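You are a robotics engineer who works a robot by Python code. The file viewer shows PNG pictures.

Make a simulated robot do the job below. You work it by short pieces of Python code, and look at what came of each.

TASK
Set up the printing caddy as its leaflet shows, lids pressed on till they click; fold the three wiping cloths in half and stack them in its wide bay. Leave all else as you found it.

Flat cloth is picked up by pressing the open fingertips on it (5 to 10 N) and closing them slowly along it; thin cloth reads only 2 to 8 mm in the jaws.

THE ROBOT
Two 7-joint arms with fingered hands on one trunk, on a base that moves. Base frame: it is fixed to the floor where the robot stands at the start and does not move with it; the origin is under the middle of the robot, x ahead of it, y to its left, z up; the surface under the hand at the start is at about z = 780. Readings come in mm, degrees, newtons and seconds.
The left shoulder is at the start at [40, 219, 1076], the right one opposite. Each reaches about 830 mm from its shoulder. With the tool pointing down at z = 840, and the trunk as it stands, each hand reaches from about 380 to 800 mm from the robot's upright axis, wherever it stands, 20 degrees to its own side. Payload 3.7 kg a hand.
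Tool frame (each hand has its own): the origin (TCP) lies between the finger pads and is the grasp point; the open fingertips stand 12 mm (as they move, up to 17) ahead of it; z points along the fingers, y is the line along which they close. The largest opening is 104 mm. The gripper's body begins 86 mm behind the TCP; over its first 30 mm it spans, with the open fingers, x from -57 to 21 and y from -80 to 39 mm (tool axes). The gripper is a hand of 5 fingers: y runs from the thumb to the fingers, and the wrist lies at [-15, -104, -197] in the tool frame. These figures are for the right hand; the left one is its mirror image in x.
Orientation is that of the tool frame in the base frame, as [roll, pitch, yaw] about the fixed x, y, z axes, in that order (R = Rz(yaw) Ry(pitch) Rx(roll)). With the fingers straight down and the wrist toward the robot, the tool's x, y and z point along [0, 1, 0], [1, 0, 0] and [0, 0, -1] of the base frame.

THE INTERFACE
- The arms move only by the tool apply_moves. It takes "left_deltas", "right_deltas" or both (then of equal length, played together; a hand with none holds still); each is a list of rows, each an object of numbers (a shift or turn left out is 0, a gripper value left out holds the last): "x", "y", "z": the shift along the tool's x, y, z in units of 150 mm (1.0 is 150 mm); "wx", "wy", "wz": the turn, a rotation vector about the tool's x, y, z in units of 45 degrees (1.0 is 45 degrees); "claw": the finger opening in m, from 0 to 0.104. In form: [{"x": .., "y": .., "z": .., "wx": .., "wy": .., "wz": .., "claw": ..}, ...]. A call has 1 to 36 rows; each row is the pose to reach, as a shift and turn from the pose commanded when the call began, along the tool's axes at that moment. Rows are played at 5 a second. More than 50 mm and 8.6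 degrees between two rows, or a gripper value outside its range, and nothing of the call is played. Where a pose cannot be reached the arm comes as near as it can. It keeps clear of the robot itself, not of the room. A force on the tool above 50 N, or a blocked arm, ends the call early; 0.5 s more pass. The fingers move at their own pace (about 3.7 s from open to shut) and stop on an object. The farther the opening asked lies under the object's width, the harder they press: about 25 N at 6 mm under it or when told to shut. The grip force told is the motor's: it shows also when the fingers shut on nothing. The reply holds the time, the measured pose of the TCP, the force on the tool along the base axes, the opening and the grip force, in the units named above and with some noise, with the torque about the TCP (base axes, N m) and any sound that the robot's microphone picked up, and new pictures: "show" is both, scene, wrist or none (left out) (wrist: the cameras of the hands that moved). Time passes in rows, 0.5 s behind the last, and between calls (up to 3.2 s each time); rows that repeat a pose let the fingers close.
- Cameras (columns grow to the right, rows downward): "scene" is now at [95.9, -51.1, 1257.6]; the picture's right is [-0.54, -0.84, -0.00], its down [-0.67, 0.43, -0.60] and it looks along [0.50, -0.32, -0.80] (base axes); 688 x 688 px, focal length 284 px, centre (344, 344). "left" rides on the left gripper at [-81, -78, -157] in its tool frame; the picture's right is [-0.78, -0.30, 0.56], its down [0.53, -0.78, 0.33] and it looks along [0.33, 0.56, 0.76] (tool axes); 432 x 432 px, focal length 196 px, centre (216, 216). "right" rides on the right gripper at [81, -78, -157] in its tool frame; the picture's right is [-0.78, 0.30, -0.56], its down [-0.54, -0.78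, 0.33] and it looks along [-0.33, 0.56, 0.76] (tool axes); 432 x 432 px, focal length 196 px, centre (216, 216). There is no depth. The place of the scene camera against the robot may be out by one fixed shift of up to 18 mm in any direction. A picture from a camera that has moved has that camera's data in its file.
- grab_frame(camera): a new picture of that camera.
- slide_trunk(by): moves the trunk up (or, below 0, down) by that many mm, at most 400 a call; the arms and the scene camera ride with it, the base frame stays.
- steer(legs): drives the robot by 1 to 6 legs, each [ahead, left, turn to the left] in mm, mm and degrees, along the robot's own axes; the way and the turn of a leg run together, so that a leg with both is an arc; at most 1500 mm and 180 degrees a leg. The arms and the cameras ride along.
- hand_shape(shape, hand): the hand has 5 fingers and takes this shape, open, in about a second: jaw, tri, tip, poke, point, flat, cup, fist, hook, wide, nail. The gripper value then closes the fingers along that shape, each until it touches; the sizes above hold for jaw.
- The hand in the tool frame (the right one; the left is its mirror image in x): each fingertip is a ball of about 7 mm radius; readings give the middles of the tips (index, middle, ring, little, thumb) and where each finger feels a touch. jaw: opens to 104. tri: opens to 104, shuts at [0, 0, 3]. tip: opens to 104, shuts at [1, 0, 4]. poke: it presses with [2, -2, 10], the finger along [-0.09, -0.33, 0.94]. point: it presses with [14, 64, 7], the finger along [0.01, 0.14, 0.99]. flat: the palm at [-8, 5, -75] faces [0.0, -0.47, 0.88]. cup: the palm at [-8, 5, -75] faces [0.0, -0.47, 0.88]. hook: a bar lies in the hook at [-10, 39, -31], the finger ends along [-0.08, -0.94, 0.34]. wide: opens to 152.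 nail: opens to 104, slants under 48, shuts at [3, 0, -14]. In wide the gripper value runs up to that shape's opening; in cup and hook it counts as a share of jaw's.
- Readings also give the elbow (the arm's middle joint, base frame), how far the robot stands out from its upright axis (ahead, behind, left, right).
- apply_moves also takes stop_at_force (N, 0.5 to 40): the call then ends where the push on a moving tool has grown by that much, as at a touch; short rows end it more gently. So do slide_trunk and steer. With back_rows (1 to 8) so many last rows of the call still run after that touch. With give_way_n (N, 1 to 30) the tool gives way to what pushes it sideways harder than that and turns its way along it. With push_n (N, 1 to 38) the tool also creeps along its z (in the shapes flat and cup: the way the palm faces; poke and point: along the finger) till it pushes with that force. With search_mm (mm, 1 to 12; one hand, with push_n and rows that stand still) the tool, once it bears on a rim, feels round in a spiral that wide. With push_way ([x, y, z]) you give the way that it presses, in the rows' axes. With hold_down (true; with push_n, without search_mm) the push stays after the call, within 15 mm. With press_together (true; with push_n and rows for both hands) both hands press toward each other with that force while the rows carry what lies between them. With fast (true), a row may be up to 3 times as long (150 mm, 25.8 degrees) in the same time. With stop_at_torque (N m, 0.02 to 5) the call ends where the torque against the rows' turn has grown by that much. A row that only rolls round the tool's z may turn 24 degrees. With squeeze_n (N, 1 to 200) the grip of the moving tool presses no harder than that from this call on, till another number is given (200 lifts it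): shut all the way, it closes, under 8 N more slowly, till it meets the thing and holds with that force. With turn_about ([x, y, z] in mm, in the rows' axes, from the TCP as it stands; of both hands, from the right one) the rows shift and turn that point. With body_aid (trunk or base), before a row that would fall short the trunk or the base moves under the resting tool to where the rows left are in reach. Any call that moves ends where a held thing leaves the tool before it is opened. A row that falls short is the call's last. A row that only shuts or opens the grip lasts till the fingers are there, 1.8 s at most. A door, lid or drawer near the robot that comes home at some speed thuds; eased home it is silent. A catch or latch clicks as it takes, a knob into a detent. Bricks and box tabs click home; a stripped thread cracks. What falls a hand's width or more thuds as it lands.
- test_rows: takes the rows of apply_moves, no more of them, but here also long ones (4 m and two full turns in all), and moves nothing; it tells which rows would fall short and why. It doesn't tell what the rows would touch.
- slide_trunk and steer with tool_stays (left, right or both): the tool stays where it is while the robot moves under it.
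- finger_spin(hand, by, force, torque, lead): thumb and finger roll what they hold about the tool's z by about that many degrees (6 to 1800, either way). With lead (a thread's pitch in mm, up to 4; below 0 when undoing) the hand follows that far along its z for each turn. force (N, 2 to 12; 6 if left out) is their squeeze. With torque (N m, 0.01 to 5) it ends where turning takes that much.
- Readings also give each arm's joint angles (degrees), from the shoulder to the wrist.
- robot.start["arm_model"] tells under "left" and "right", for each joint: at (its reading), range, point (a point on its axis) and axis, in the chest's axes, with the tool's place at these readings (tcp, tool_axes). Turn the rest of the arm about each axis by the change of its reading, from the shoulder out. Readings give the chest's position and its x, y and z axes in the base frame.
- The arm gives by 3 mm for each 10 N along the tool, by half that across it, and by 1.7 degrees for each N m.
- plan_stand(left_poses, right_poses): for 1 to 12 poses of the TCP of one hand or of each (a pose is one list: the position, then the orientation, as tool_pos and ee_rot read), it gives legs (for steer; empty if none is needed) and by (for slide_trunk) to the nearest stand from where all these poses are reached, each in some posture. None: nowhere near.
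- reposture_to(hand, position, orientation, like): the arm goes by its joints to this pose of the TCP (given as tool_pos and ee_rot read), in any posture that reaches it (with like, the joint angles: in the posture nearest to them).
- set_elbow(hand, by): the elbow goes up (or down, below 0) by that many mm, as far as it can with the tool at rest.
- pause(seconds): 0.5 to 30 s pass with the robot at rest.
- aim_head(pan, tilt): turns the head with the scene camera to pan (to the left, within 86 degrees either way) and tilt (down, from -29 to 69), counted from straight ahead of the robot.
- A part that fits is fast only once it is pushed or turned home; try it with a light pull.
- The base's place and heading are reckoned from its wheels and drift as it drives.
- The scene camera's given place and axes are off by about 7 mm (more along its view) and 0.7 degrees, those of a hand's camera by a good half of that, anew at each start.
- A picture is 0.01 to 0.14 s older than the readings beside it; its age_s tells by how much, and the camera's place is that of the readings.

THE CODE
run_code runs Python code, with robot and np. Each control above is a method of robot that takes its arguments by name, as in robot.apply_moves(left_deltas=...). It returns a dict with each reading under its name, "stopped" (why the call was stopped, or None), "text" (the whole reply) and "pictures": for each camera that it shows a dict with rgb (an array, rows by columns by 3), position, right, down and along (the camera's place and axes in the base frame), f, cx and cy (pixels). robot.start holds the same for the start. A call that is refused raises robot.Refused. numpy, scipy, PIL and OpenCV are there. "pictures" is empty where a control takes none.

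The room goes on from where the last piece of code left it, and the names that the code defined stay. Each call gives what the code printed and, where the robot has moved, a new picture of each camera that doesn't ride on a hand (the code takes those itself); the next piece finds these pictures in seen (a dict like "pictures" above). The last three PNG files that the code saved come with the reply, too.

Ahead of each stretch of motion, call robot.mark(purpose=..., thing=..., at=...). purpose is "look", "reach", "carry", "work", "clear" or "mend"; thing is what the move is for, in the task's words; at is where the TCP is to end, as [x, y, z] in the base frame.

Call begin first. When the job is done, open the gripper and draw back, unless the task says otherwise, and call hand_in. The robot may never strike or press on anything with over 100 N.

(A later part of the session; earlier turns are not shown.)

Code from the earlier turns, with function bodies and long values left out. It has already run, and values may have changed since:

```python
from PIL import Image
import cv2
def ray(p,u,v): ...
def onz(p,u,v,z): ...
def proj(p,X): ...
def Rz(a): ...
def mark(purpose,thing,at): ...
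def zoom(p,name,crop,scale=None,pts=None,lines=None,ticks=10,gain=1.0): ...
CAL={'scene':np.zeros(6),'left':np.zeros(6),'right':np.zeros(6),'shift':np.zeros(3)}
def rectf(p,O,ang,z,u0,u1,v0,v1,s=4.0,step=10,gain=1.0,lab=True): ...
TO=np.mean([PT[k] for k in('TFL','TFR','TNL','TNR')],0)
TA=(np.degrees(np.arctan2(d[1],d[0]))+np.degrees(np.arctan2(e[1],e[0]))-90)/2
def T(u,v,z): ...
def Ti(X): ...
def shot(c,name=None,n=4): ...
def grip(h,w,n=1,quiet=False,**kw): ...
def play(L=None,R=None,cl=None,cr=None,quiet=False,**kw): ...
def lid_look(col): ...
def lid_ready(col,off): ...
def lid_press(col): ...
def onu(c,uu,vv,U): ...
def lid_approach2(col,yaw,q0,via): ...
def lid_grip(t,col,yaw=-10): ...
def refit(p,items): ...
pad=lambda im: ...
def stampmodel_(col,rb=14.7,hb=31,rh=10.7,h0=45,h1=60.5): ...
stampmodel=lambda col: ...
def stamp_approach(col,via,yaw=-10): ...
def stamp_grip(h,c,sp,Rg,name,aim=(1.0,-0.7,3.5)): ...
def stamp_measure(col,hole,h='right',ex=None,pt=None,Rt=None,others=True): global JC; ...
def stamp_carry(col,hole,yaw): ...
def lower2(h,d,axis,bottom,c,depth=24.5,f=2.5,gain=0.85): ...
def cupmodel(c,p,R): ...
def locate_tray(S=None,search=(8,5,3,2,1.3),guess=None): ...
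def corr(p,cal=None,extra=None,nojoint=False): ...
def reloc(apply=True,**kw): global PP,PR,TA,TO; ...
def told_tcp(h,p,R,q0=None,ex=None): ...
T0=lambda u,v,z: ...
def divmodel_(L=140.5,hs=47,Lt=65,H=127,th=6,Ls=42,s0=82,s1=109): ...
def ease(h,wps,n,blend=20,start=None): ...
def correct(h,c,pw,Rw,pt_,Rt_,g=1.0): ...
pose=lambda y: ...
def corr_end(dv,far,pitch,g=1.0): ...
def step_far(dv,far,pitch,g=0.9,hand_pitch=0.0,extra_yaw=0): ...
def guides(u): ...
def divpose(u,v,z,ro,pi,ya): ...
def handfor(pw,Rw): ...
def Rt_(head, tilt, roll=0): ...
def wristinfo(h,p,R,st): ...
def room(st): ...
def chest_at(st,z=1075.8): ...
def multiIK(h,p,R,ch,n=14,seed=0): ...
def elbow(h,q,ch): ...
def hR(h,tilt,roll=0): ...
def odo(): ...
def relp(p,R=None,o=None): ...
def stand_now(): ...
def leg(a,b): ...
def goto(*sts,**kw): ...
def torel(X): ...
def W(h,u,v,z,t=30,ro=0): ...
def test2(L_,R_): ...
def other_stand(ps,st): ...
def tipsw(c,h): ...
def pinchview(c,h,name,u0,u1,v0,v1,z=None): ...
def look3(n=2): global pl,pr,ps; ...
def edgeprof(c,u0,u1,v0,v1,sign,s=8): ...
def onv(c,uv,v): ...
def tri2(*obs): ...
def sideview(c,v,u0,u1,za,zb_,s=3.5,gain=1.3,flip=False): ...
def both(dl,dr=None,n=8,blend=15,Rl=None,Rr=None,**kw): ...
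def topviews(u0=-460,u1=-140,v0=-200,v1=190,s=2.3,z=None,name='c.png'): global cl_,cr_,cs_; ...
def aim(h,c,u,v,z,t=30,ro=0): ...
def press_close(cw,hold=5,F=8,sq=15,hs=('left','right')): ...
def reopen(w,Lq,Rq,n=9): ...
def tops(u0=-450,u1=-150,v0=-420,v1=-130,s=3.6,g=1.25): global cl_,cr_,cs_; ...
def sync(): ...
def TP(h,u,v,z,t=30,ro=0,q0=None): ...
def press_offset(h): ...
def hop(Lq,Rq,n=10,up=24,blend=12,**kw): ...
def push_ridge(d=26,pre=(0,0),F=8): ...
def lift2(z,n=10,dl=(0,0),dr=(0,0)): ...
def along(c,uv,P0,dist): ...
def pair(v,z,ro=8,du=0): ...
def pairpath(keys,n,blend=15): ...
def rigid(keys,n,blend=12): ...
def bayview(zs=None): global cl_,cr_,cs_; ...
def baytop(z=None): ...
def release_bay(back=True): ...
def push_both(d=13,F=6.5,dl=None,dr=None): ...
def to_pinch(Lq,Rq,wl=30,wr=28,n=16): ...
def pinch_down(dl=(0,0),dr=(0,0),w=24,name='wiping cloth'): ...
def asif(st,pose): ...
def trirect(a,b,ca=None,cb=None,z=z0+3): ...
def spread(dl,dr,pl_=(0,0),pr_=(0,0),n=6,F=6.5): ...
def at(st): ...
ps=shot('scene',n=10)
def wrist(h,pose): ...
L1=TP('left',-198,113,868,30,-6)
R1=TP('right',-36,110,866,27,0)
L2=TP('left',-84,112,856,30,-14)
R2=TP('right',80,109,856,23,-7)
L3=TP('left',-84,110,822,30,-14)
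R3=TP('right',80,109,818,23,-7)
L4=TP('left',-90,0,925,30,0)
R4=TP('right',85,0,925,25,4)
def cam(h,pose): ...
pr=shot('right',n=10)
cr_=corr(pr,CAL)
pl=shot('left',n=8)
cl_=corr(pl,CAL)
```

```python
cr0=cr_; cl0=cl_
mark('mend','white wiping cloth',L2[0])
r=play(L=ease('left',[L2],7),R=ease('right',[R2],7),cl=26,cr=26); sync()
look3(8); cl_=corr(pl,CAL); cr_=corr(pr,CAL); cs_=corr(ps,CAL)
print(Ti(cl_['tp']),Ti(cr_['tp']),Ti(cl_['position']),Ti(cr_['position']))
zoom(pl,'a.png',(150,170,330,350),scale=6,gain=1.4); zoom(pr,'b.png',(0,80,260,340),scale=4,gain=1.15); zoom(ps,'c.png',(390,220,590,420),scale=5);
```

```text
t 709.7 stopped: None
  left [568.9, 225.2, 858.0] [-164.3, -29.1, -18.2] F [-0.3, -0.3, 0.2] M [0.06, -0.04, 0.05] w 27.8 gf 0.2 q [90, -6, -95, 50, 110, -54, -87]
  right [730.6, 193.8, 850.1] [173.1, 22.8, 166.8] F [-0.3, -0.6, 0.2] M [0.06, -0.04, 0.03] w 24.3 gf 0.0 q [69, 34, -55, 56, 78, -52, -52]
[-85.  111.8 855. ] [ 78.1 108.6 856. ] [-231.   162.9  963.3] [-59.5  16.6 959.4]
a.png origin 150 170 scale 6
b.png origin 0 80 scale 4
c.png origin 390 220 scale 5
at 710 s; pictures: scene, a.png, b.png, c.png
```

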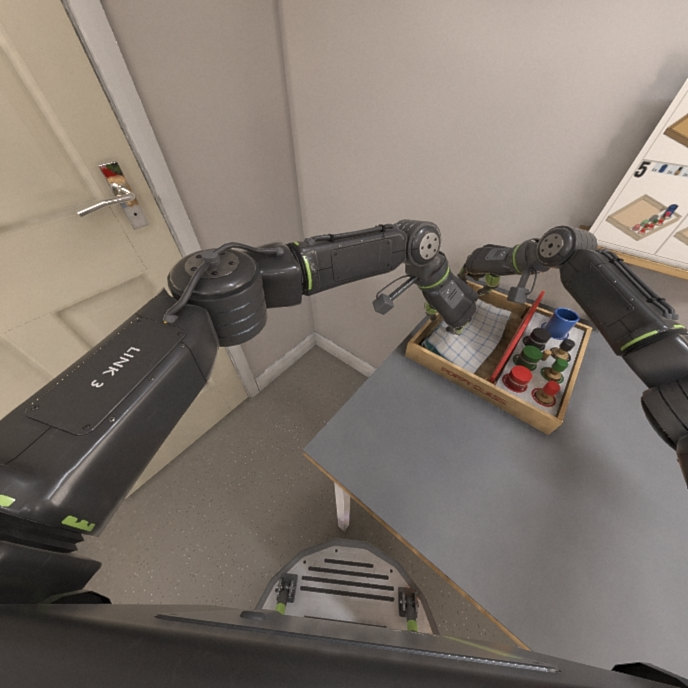

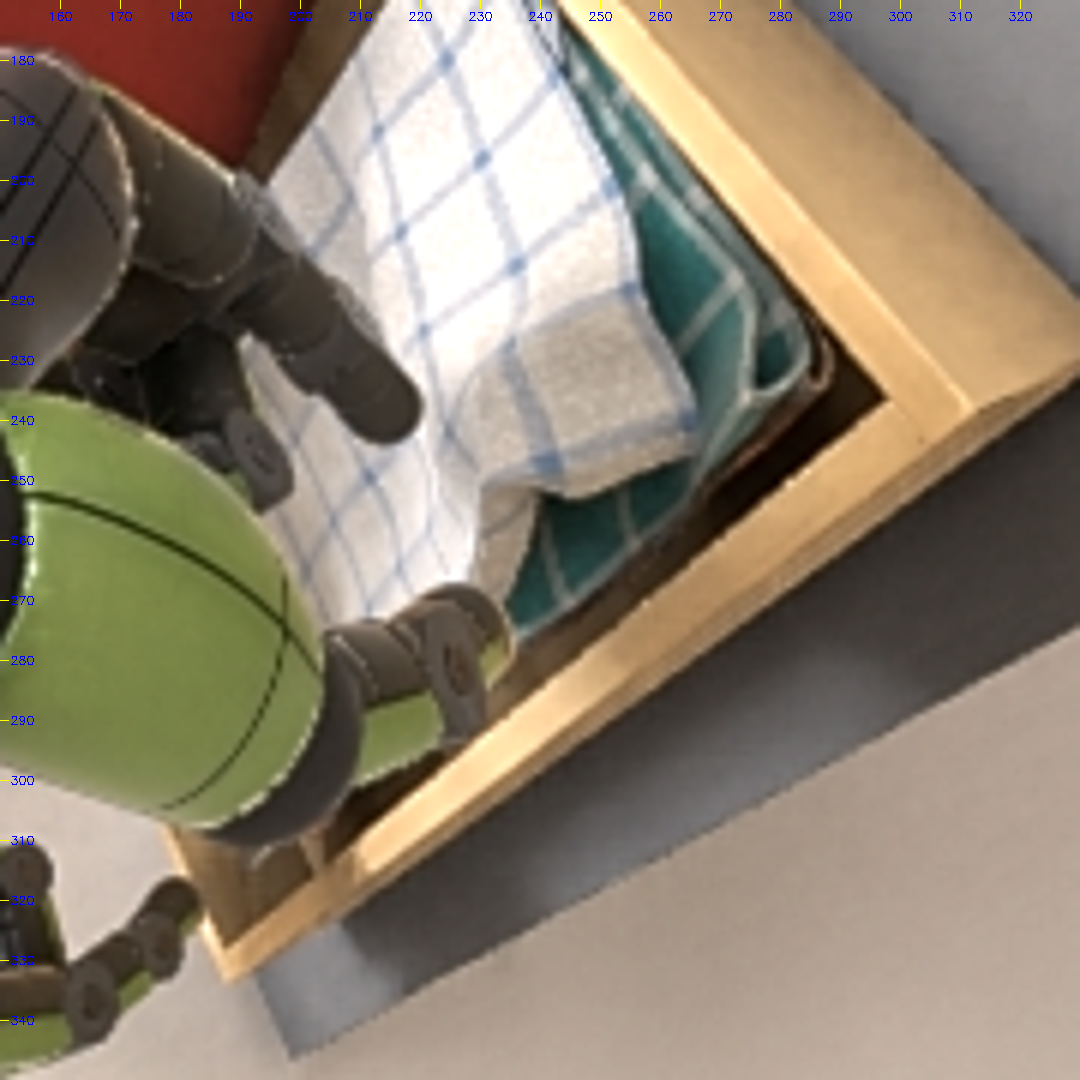

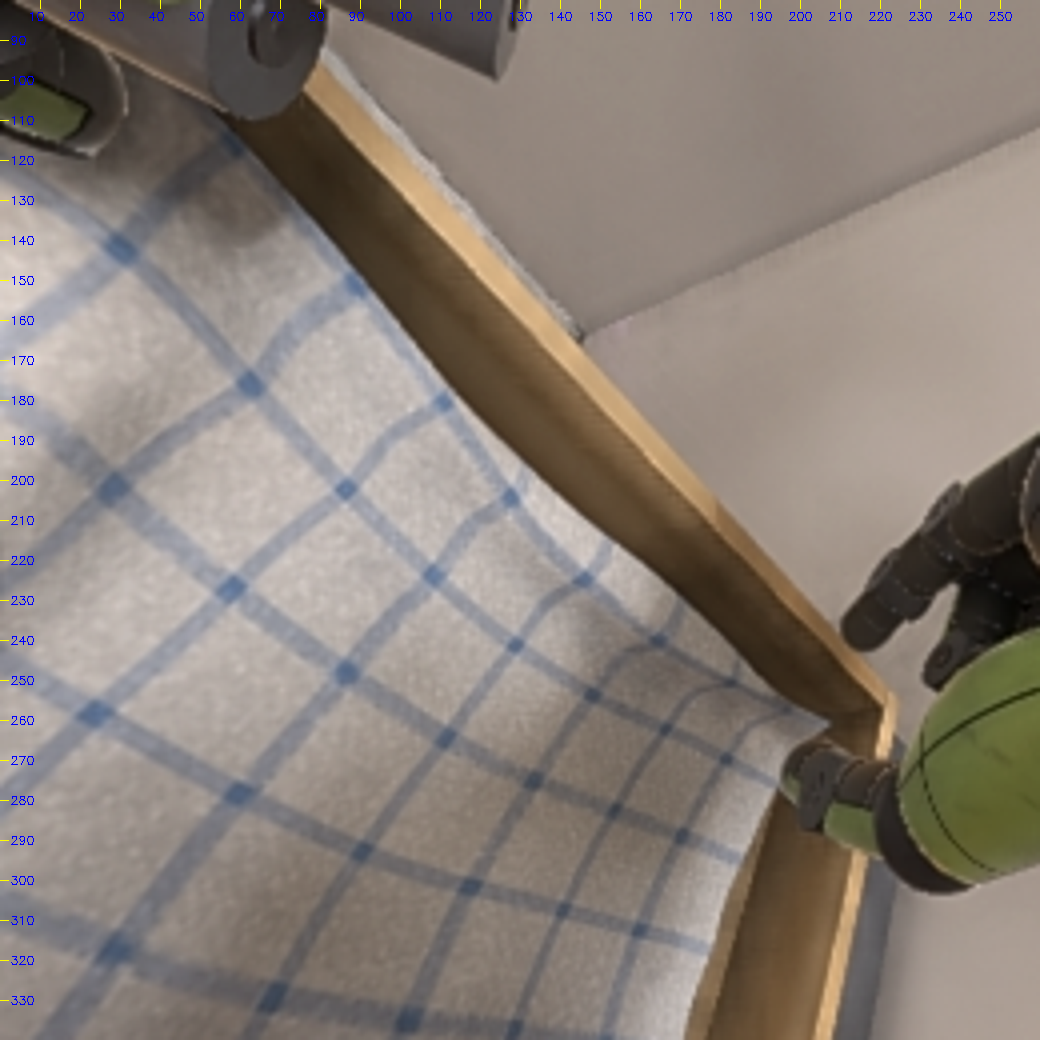

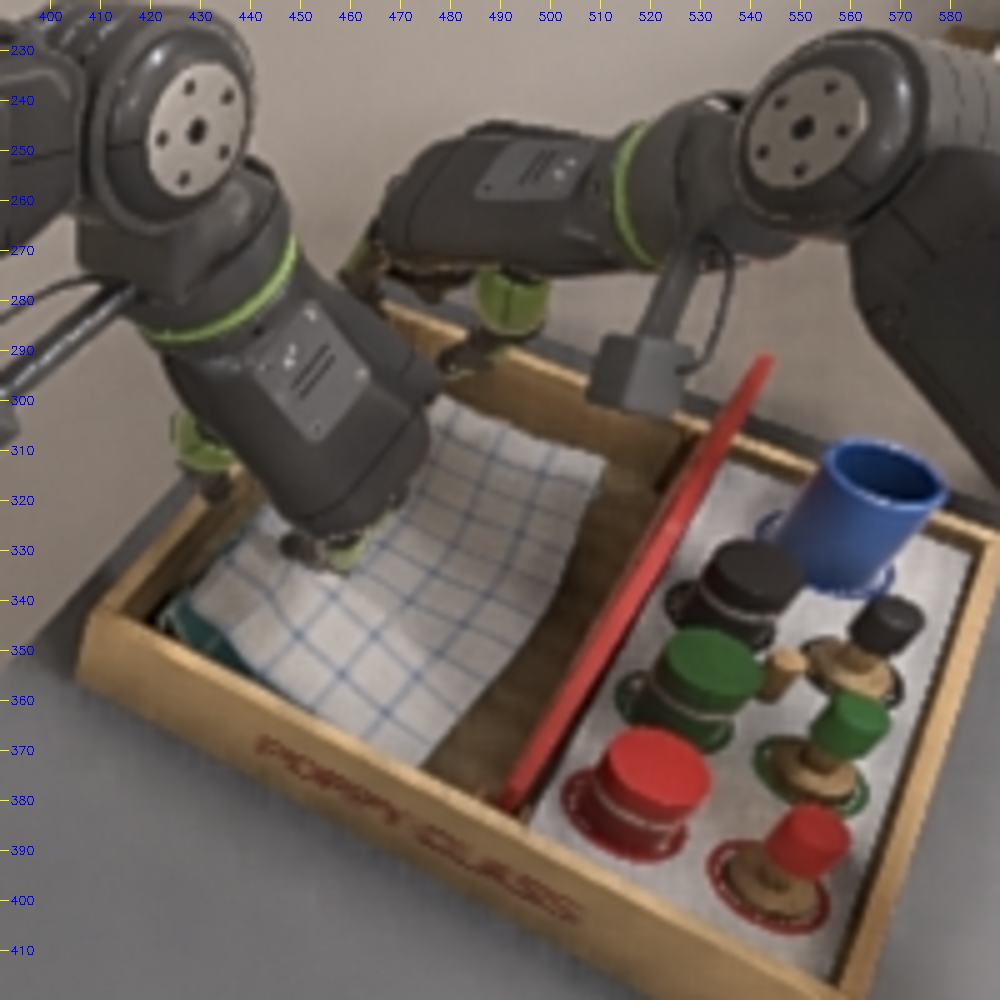

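```python
from scipy.optimize import least_squares
def fitgrid(c,P,z_init=805,L=24.4):
    keys=list(P); o=Ti(c['position']); D=[]
    for k in keys:
        d=Rz(-TA)@ray(c,*P[k])[1]; D.append(d/np.linalg.norm(d))
    D=np.array(D); t0=(z_init-o[2])/D[:,2]; ix={k:i for i,k in enumerate(keys)}
    def res(t):
        X=o+t[:,None]*D; r=[]
        for (a,b),i in ix.items():
            for (da,db),l,w in (((1,0),L,1),((0,1),L,1),((1,1),L*2**.5,.4),((1,-1),L*2**.5,.4)):
                j=ix.get((a+da,b+db))
                if j is not None: r.append(w*(np.linalg.norm(X[i]-X[j])-l))
        return np.r_[r,0.01*(t-t0)]
    s=least_squares(res,t0*np.array([0.9 if k[1]==5 else 1 for k in keys])); X=o+s.x[:,None]*D
    print('rms',np.sqrt(np.mean(s.fun**2)).round(2)); return {k:np.round(X[i],1) for k,i in ix.items()}
P={}
for r_,p in zip(range(2,11),[(58,116),(89,151),(111,181),(128,204.5),(146,225),(165,240),(183,250.5),(196,257),(207,260)]): P[(r_,5)]=p
for r_,p in zip(range(2,11),[(30,142),(62,176),(86.5,202),(108.5,224),(129,241),(148,253.5),(166.5,262),(181.5,270),(194,275)]): P[(r_,6)]=p
for r_,p in zip(range(3,11),[(28,202),(58,227),(87,248),(111.5,264.5),(134,275),(153,283),(170,289),(185,294)]): P[(r_,7)]=p
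for r_,p in zip(range(4,10),[(23,258),(60,278),(91,293),(117.5,302),(141,307.5),(160,312.5)]): P[(r_,8)]=p
X=fitgrid(cr_,P)
for r_ in range(2,11): print(r_,[X.get((r_,l)) for l in (5,6,7,8)])
Pl={(0,5):(264,240),(0,6):(255,218),(0,7):(251.5,201),(0,8):(243,183),(1,5):(241,247),(1,6):(235.5,227),(1,7):(236,214),(1,8):(230,196.5),(1,9):(224.5,180),(2,7):(220.5,225),(2,8):(217,208.5),(2,9):(213,192),(2,6):(224,241.5),(2,5):(231,250.5)}
Xl=fitgrid(cl_,Pl)
for r_ in range(3): print(r_,[Xl.get((r_,l)) for l in (5,6,7,8,9)])
print(tri2((cl_,(231,250.5)),(cr_,(58,116))),tri2((cl_,(224,241.5)),(cr_,(30,142))))
print('wall inner top',[np.round(Ti(onz(cl_,*uv,824))) for uv in [(297,237),(250,278)]],[np.round(Ti(onz(cr_,*uv,824))) for uv in [(130,162),(200,235)]])
```

```text
rms 0.59
2 [array([-72.1, 116.9, 829.3]), array([-70.6, 102.3, 810.6]), None, None]
3 [array([-48. , 119. , 822.3]), array([-47.2,  95.4, 814.5]), array([-48.5,  72.1, 808.6]), None]
4 [array([-23. , 117.5, 815.5]), array([-24.4,  95.4, 806.4]), array([-26. ,  72. , 799.5]), array([-27.7,  47.8, 792.4])]
5 [array([  1.4, 115.8, 808.9]), array([ -0.2,  94. , 801.9]), array([ -1.8,  70.4, 798.1]), array([ -2.5,  46.3, 791.7])]
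6 [array([ 19.5, 104.2, 820.9]), array([ 24.1,  93.5, 799.9]), array([ 22.8,  69.6, 796.5]), array([ 22.9,  45.8, 791.1])]
7 [array([ 43.7, 104.4, 822.2]), array([ 47.9,  94.4, 800.3]), array([ 47.3,  71.9, 795.8]), array([ 48.1,  47.8, 790.2])]
8 [array([ 67.6, 107.1, 824.8]), array([ 71.4,  97.7, 802.9]), array([ 72. ,  75.1, 794.9]), array([ 73. ,  51.6, 791.2])]
9 [array([ 91.2, 113.1, 823.2]), array([ 95.4, 100.4, 803.9]), array([ 96.4,  78.9, 795.4]), array([ 97.6,  54.8, 791.9])]
10 [array([114. , 122. , 821.3]), array([118.9, 105.5, 803.6]), array([120.6,  82.8, 796.9]), None]
rms 1.15
0 [array([-107.4,  123.1,  814. ]), array([-113.6,  100.6,  812.3]), array([-114.1,   79.5,  799.7]), array([-118.3,   55.8,  796.9]), None]
1 [array([-97.1, 118.1, 835.1]), array([-93.4,  94.3, 822. ]), array([-90. ,  76.6, 805.6]), array([-93.9,  52.9, 800.3]), array([-98.8,  29.3, 795.6])]
2 [array([-77.2, 111.2, 830.9]), array([-66.6,  94.8, 823.4]), array([-66.8,  72.9, 814.2]), array([-69.8,  50. , 806.4]), array([-75.2,  26.3, 800.7])]
(array([-73.7, 112.6, 830.8]), [np.float64(2.9), np.float64(6.6)]) (array([-69.1,  94.9, 824.7]), [np.float64(0.8), np.float64(2.0)])
wall inner top [array([-144.,  142.,  824.]), array([-71., 143., 824.])] [array([-23., 138., 824.]), array([ 86., 139., 824.])]
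at 710 s; pictures: none, as the robot has not moved
```

```python
E=Rz(TA); sync()
L3=TP('left',-88,113.5,822,30,-9); R3=TP('right',82,108,817.5,23,-7)
mark('mend','white wiping cloth',L3[0])
r=play(L=ease('left',[L3],6),R=ease('right',[R3],6),cl=21,cr=21,stop_at_force=3.5); sync()
look3(6); cl_=corr(pl,CAL); cr_=corr(pr,CAL); cs_=corr(ps,CAL)
print(Ti(cl_['tp']),Ti(cr_['tp']),[Ti(x) for x in tipsw(cl_,'left')],[Ti(x) for x in tipsw(cr_,'right')])
zoom(pl,'a.png',(170,190,310,330),scale=7,gain=1.4); zoom(pr,'b.png',(100,160,260,320),scale=6,gain=1.2); zoom(ps,'c.png',(390,220,590,420),scale=5);
```

```text
t 711.8 stopped: None
  left [566.1, 228.1, 824.8] [-169.7, -29.9, -15.3] F [-0.2, -0.7, 1.1] M [0.05, -0.04, 0.04] w 19.0 gf 0.1 q [84, -4, -92, 50, 111, -52, -91]
  right [732.0, 191.8, 811.4] [172.6, 22.3, 166.6] F [0.1, -0.3, 0.3] M [0.03, 0.01, 0.05] w 21.6 gf 0.1 q [66, 33, -54, 53, 79, -49, -56]
  > left_touch: [-, -, -, -, [-1.7, -28.1, -0.1]]
[-88.3 113.9 821.5] [ 80.5 107.5 817.3] [array([-87.1,  97.5, 814.8]), array([-87.1, 131.6, 821.4])] [array([ 82. , 124.5, 815.2]), array([ 81.2,  90.1, 813.1])]
a.png origin 170 190 scale 7
b.png origin 100 160 scale 6
c.png origin 390 220 scale 5
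at 712 s; pictures: scene, a.png, b.png, c.png
```

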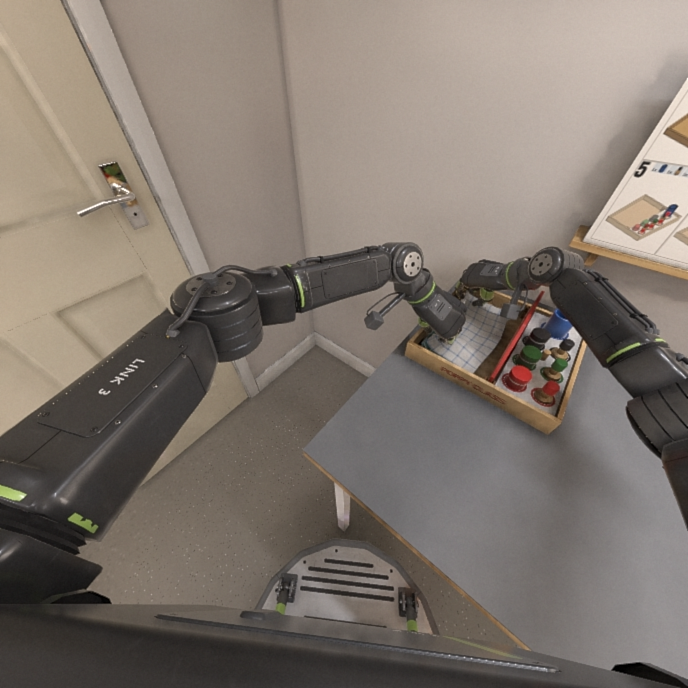

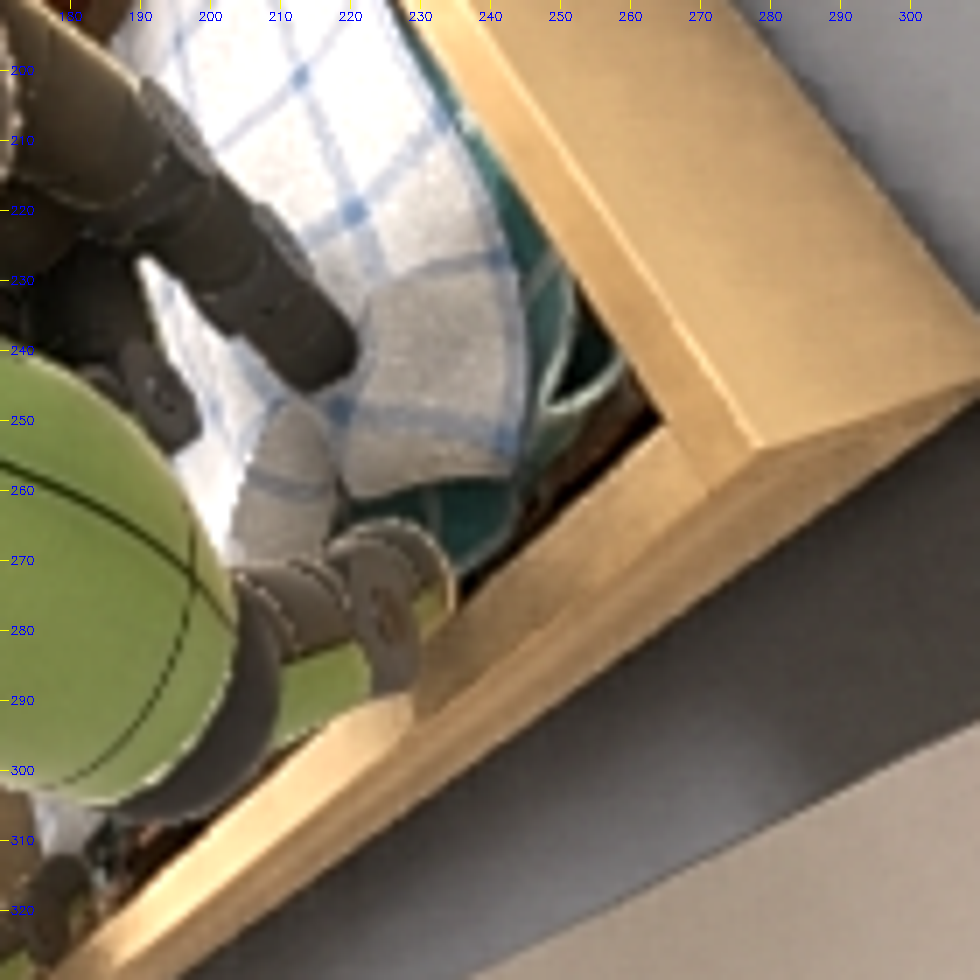

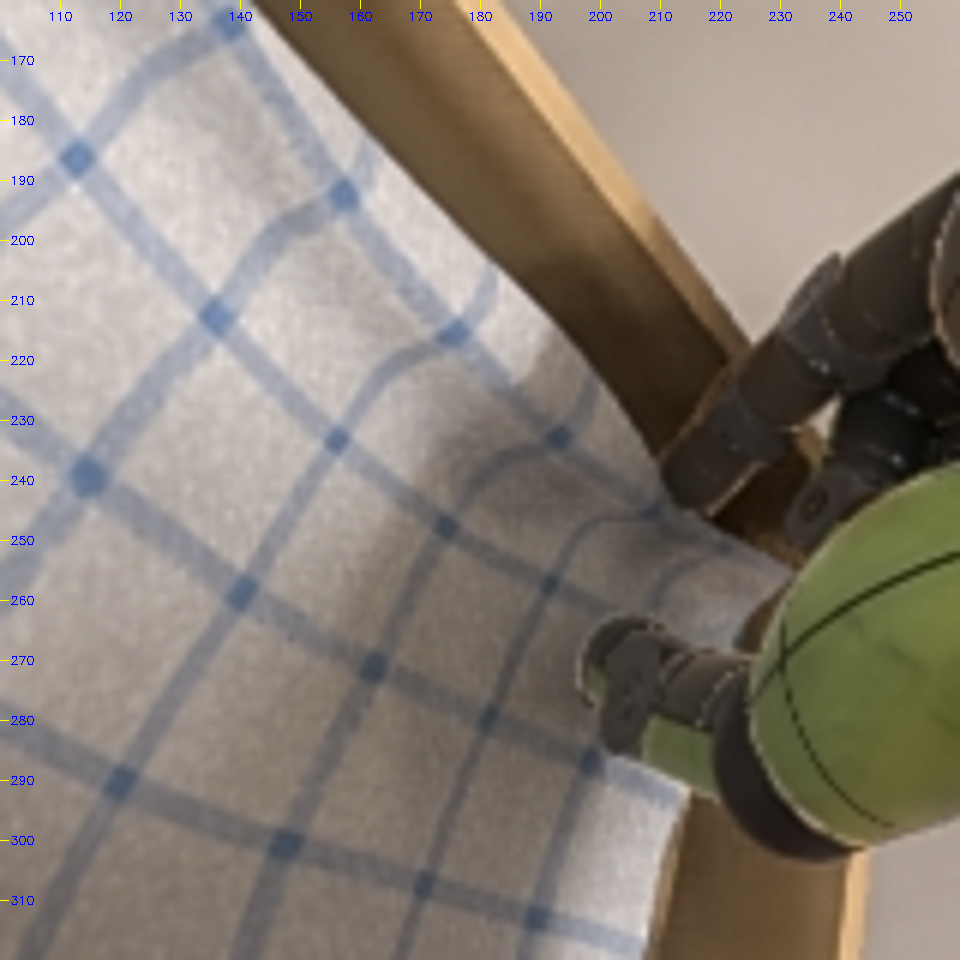

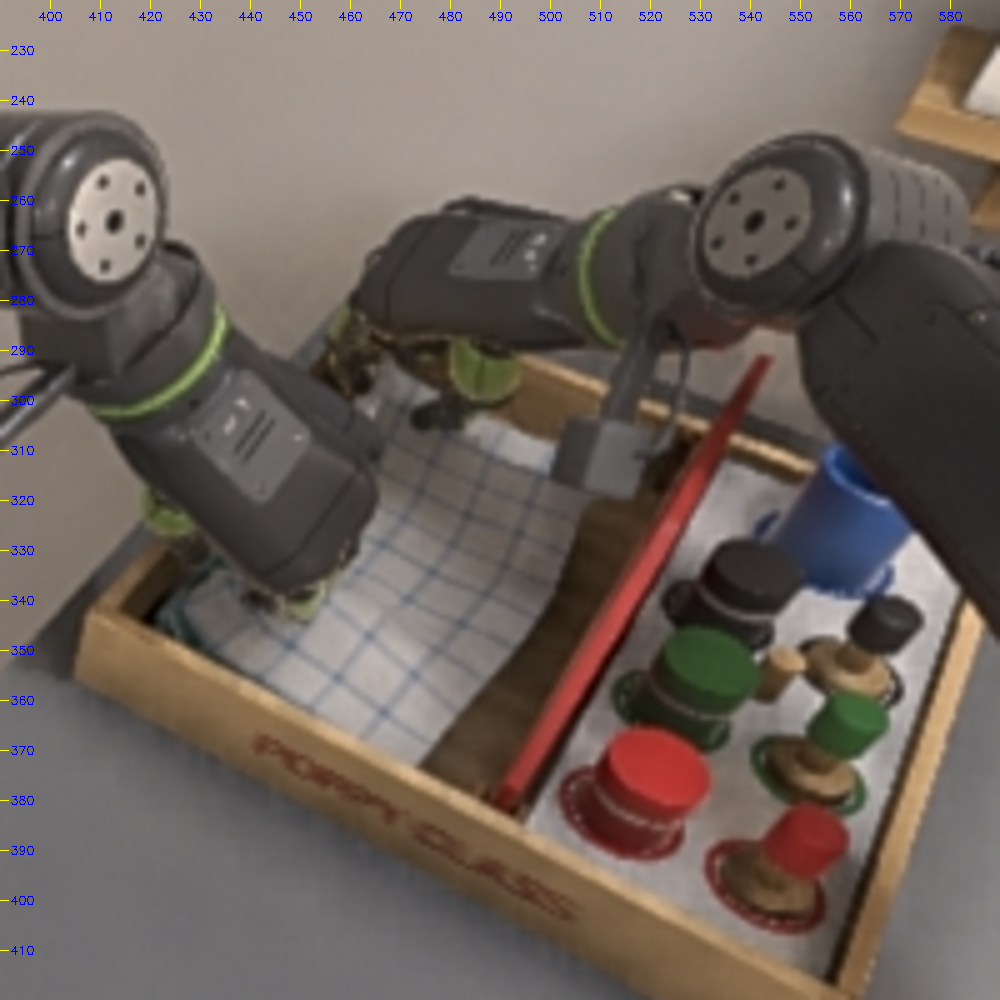

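```python
mark('mend','white wiping cloth',L3[0])
r=grip('both',0,n=2,squeeze_n=15)
look3(6); cl_=corr(pl,CAL); cr_=corr(pr,CAL); cs_=corr(ps,CAL)
zoom(pl,'a.png',(170,190,310,330),scale=7,gain=1.4); zoom(pr,'b.png',(100,160,260,320),scale=6,gain=1.2);
```

```text
t 714.1 stopped: None
  left [566.4, 228.0, 824.8] [-169.7, -29.9, -15.3] F [-0.5, 0.0, 0.2] M [0.01, -0.08, 0.05] w 0.0 gf 15.1 q [84, -4, -92, 50, 111, -52, -91]
  right [732.1, 191.8, 811.6] [172.6, 22.3, 166.6] F [0.2, -0.4, 0.5] M [0.04, 0.02, 0.05] w 0.0 gf 15.7 q [66, 33, -54, 53, 79, -49, -56]
  > left_mean force: [-0.39, -0.07, 0.43]
  > right_mean force: [0.09, -0.37, 0.42]
a.png origin 170 190 scale 7
b.png origin 100 160 scale 6
at 725 s; pictures: scene, a.png, b.png
```

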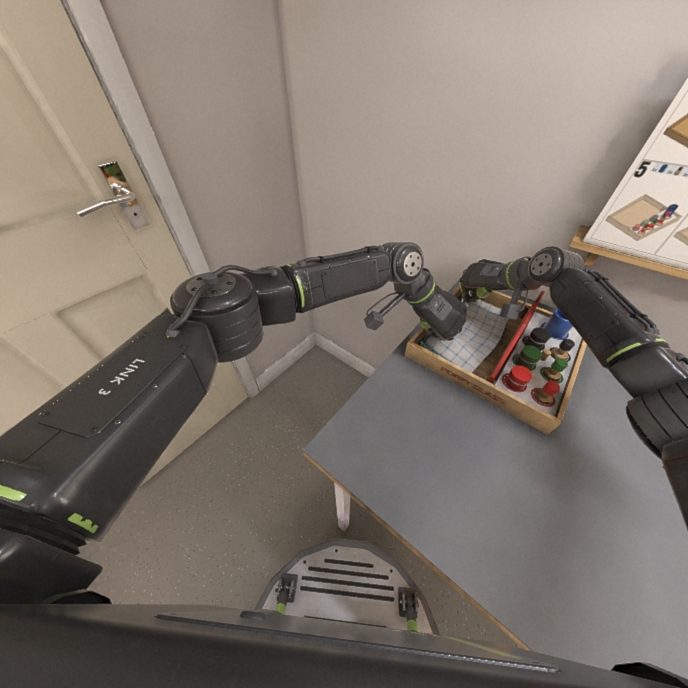

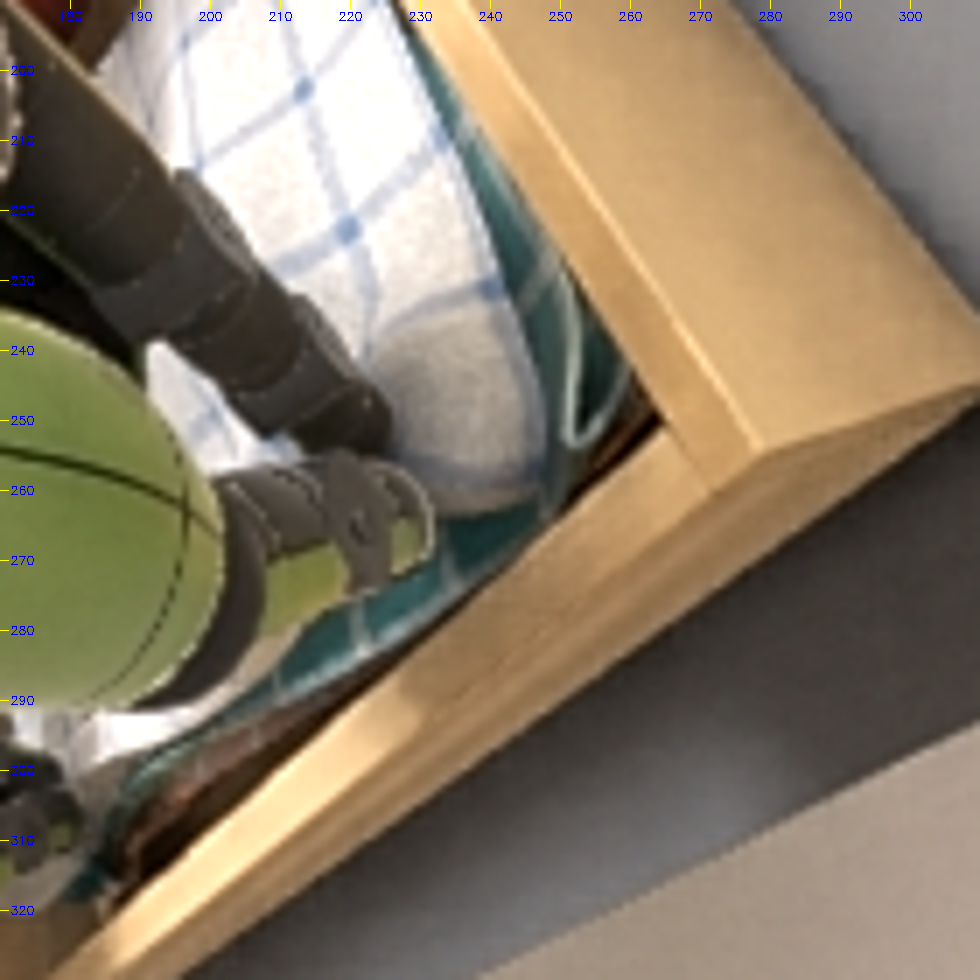

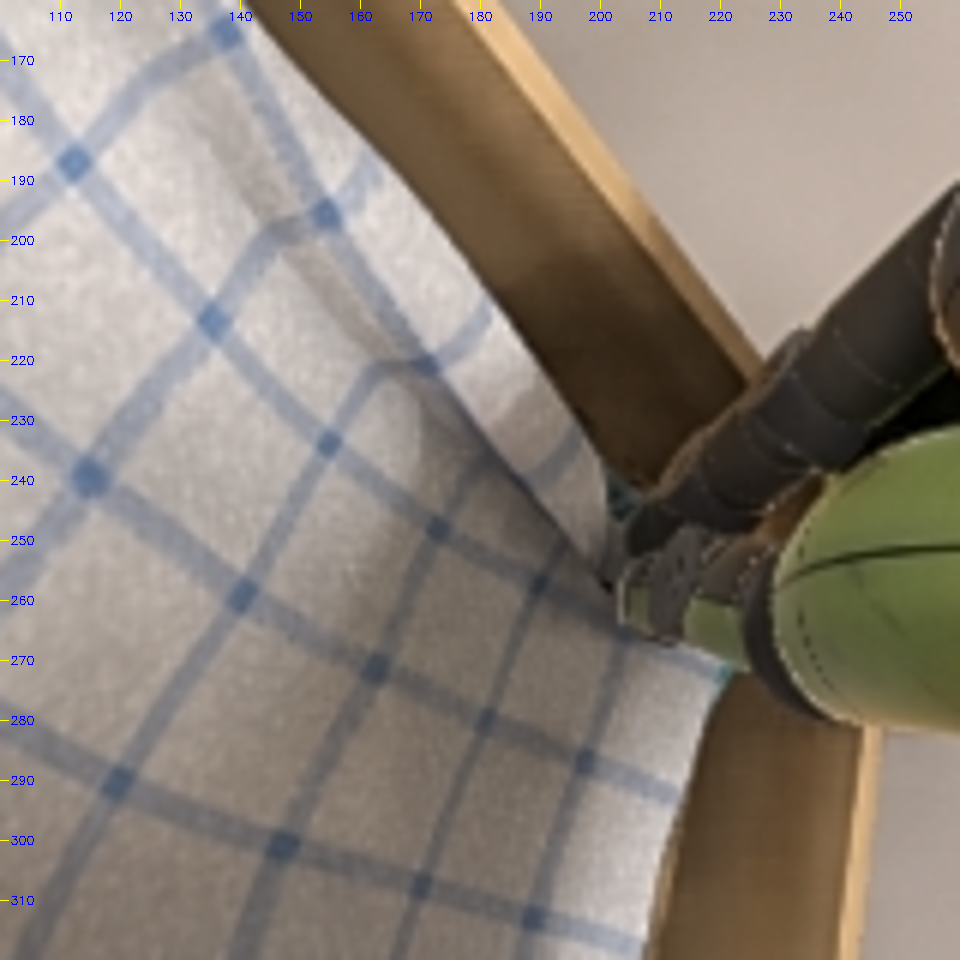

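```python
sync()
La=TP('left',-88,104,852,30,-5); Ra=TP('right',82,100,849,24,-4)
mark('mend','white wiping cloth',La[0])
r=play(L=ease('left',[La],5),R=ease('right',[Ra],5)); sync()
look3(6); cl_=corr(pl,CAL); cr_=corr(pr,CAL); cs_=corr(ps,CAL)
zoom(pl,'a.png',(160,190,310,340),scale=6.5,gain=1.4); zoom(pr,'b.png',(60,120,260,340),scale=4.6,gain=1.2); zoom(ps,'c.png',(390,220,590,420),scale=5);
```

```text
t 726.7 stopped: None
  left [563.9, 218.2, 855.4] [-174.2, -30.3, -13.0] F [-0.3, -0.4, 0.2] M [0.07, -0.04, 0.05] w 0.0 gf 14.9 q [86, -3, -89, 51, 112, -54, -90]
  right [731.7, 183.0, 844.1] [176.6, 24.1, 167.7] F [0.1, -0.5, 0.2] M [0.05, 0.01, 0.05] w 0.0 gf 2.9 q [69, 34, -56, 57, 75, -54, -51]
a.png origin 160 190 scale 6.5
b.png origin 60 120 scale 4.6
c.png origin 390 220 scale 5
at 727 s; pictures: scene, a.png, b.png, c.png
```

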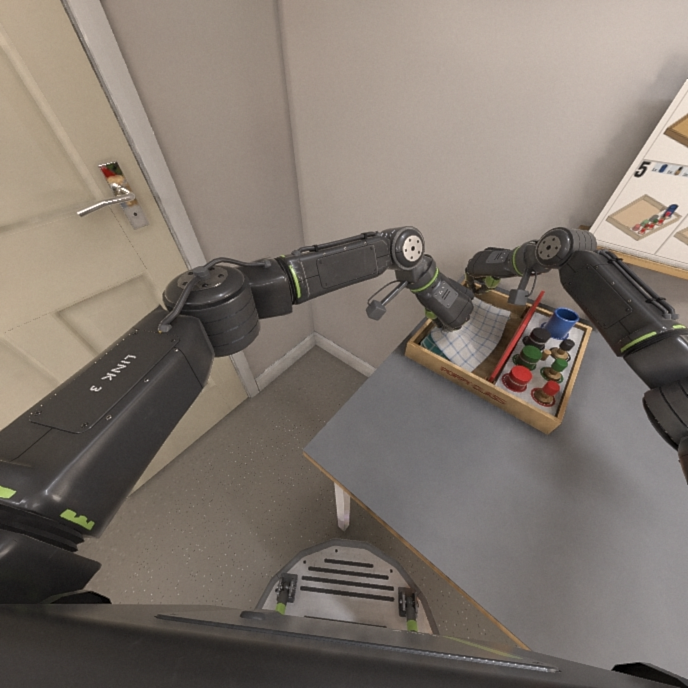

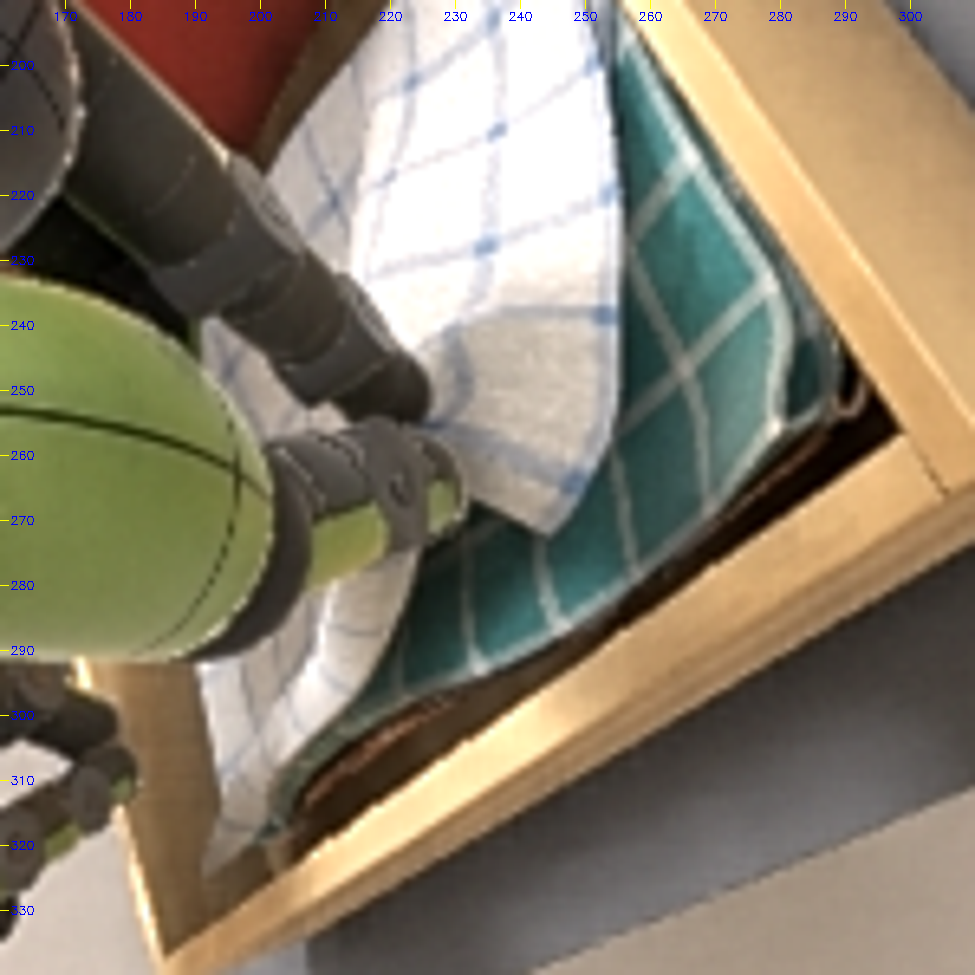

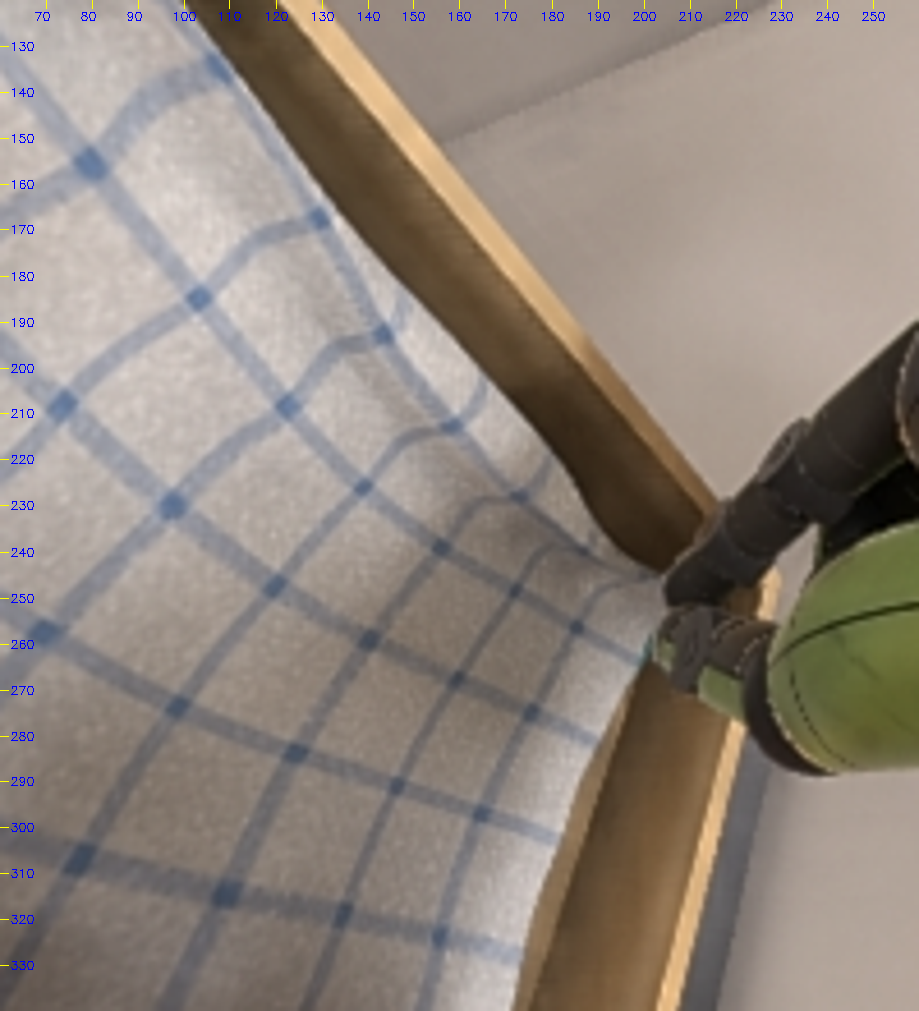

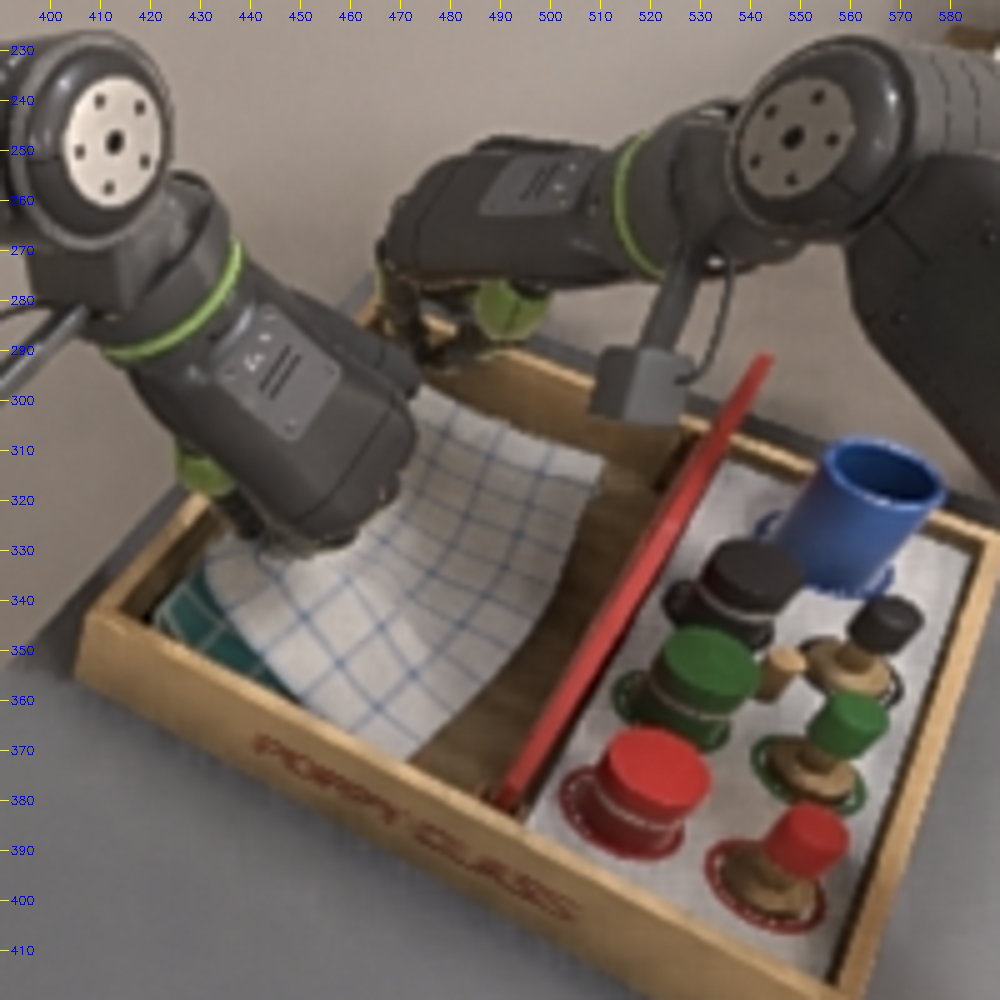

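```python
pl=shot('left',n=14); cl_=corr(pl,CAL)
P={}
for r_,p in zip(range(3,10),[(108,135),(130,167.5),(143.5,193),(158.5,213),(173,228),(187,240),(198,245)]): P[(r_,5)]=p
for r_,p in zip(range(3,11),[(80,155.5),(103,185),(122.5,208),(139,226),(156,239),(172,248.5),(185.5,256.5),(199,264)]): P[(r_,6)]=p
for r_,p in zip(range(4,11),[(74,208),(98,230),(120,247.5),(140.5,259),(160,267.5),(175.5,275),(190,281)]): P[(r_,7)]=p
for r_,p in zip(range(5,11),[(70,257.5),(99,274),(124.5,283.5),(146.5,291),(164.5,297),(181,302)]): P[(r_,8)]=p
X=fitgrid(cr_,P)
for r_ in range(3,11): print(r_,[X.get((r_,l)) for l in (5,6,7,8)])
lines=[[proj(cl_,T(*X[(r_,l)])) for r_ in range(3,11) if (r_,l) in X] for l in (5,6)]
zoom(pl,'a.png',(170,265,240,335),scale=14,gain=1.3)
zoom(pl,'b.png',(170,265,240,335),scale=14,gain=1.3,lines=lines,pts=[p for l in lines for p in l]);
print(Ti(cl_['position']),Ti(cr_['position']),Ti(cr_['tp']))
```

```text
rms 0.77
3 [array([-44.7, 122.4, 822.9]), array([-46.1,  99. , 815.7]), None, None]
4 [array([-18.7, 118.3, 820.6]), array([-22.6,  96.7, 810.3]), array([-24.9,  73.2, 802.2]), None]
5 [array([ -1.6, 104.1, 828.8]), array([  0.9,  94.8, 806.2]), array([ -1.2,  72. , 797.1]), array([ -2.4,  47.5, 788.5])]
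6 [array([ 21.8, 103.8, 823.9]), array([ 24.3,  94.1, 801.7]), array([ 23.2,  71.1, 794.8]), array([ 23. ,  46.7, 788.6])]
7 [array([ 45.1, 104.7, 821.3]), array([ 48.8,  96.2, 799.4]), array([ 47.6,  73.3, 793.4]), array([ 48.2,  49.5, 788.2])]
8 [array([ 68.5, 106.3, 821. ]), array([ 73.3,  99.9, 798.9]), array([ 71.8,  76.7, 795.3]), array([ 73.1,  52.5, 789.6])]
9 [array([ 90.7, 114.2, 817.5]), array([ 97.6, 103.6, 798.5]), array([ 96.1,  79.8, 795.6]), array([ 97.7,  55.7, 790.5])]
10 [None, array([121.5, 106.3, 801.6]), array([119.9,  83.3, 797.9]), array([121.8,  59.1, 793.4])]
a.png origin 170 265 scale 14
b.png origin 170 265 scale 14
[-235.2  170.4  950. ] [-59.7  14.  955.3] [ 81.   98.7 849.6]
at 727 s; pictures: a.png, b.png
```

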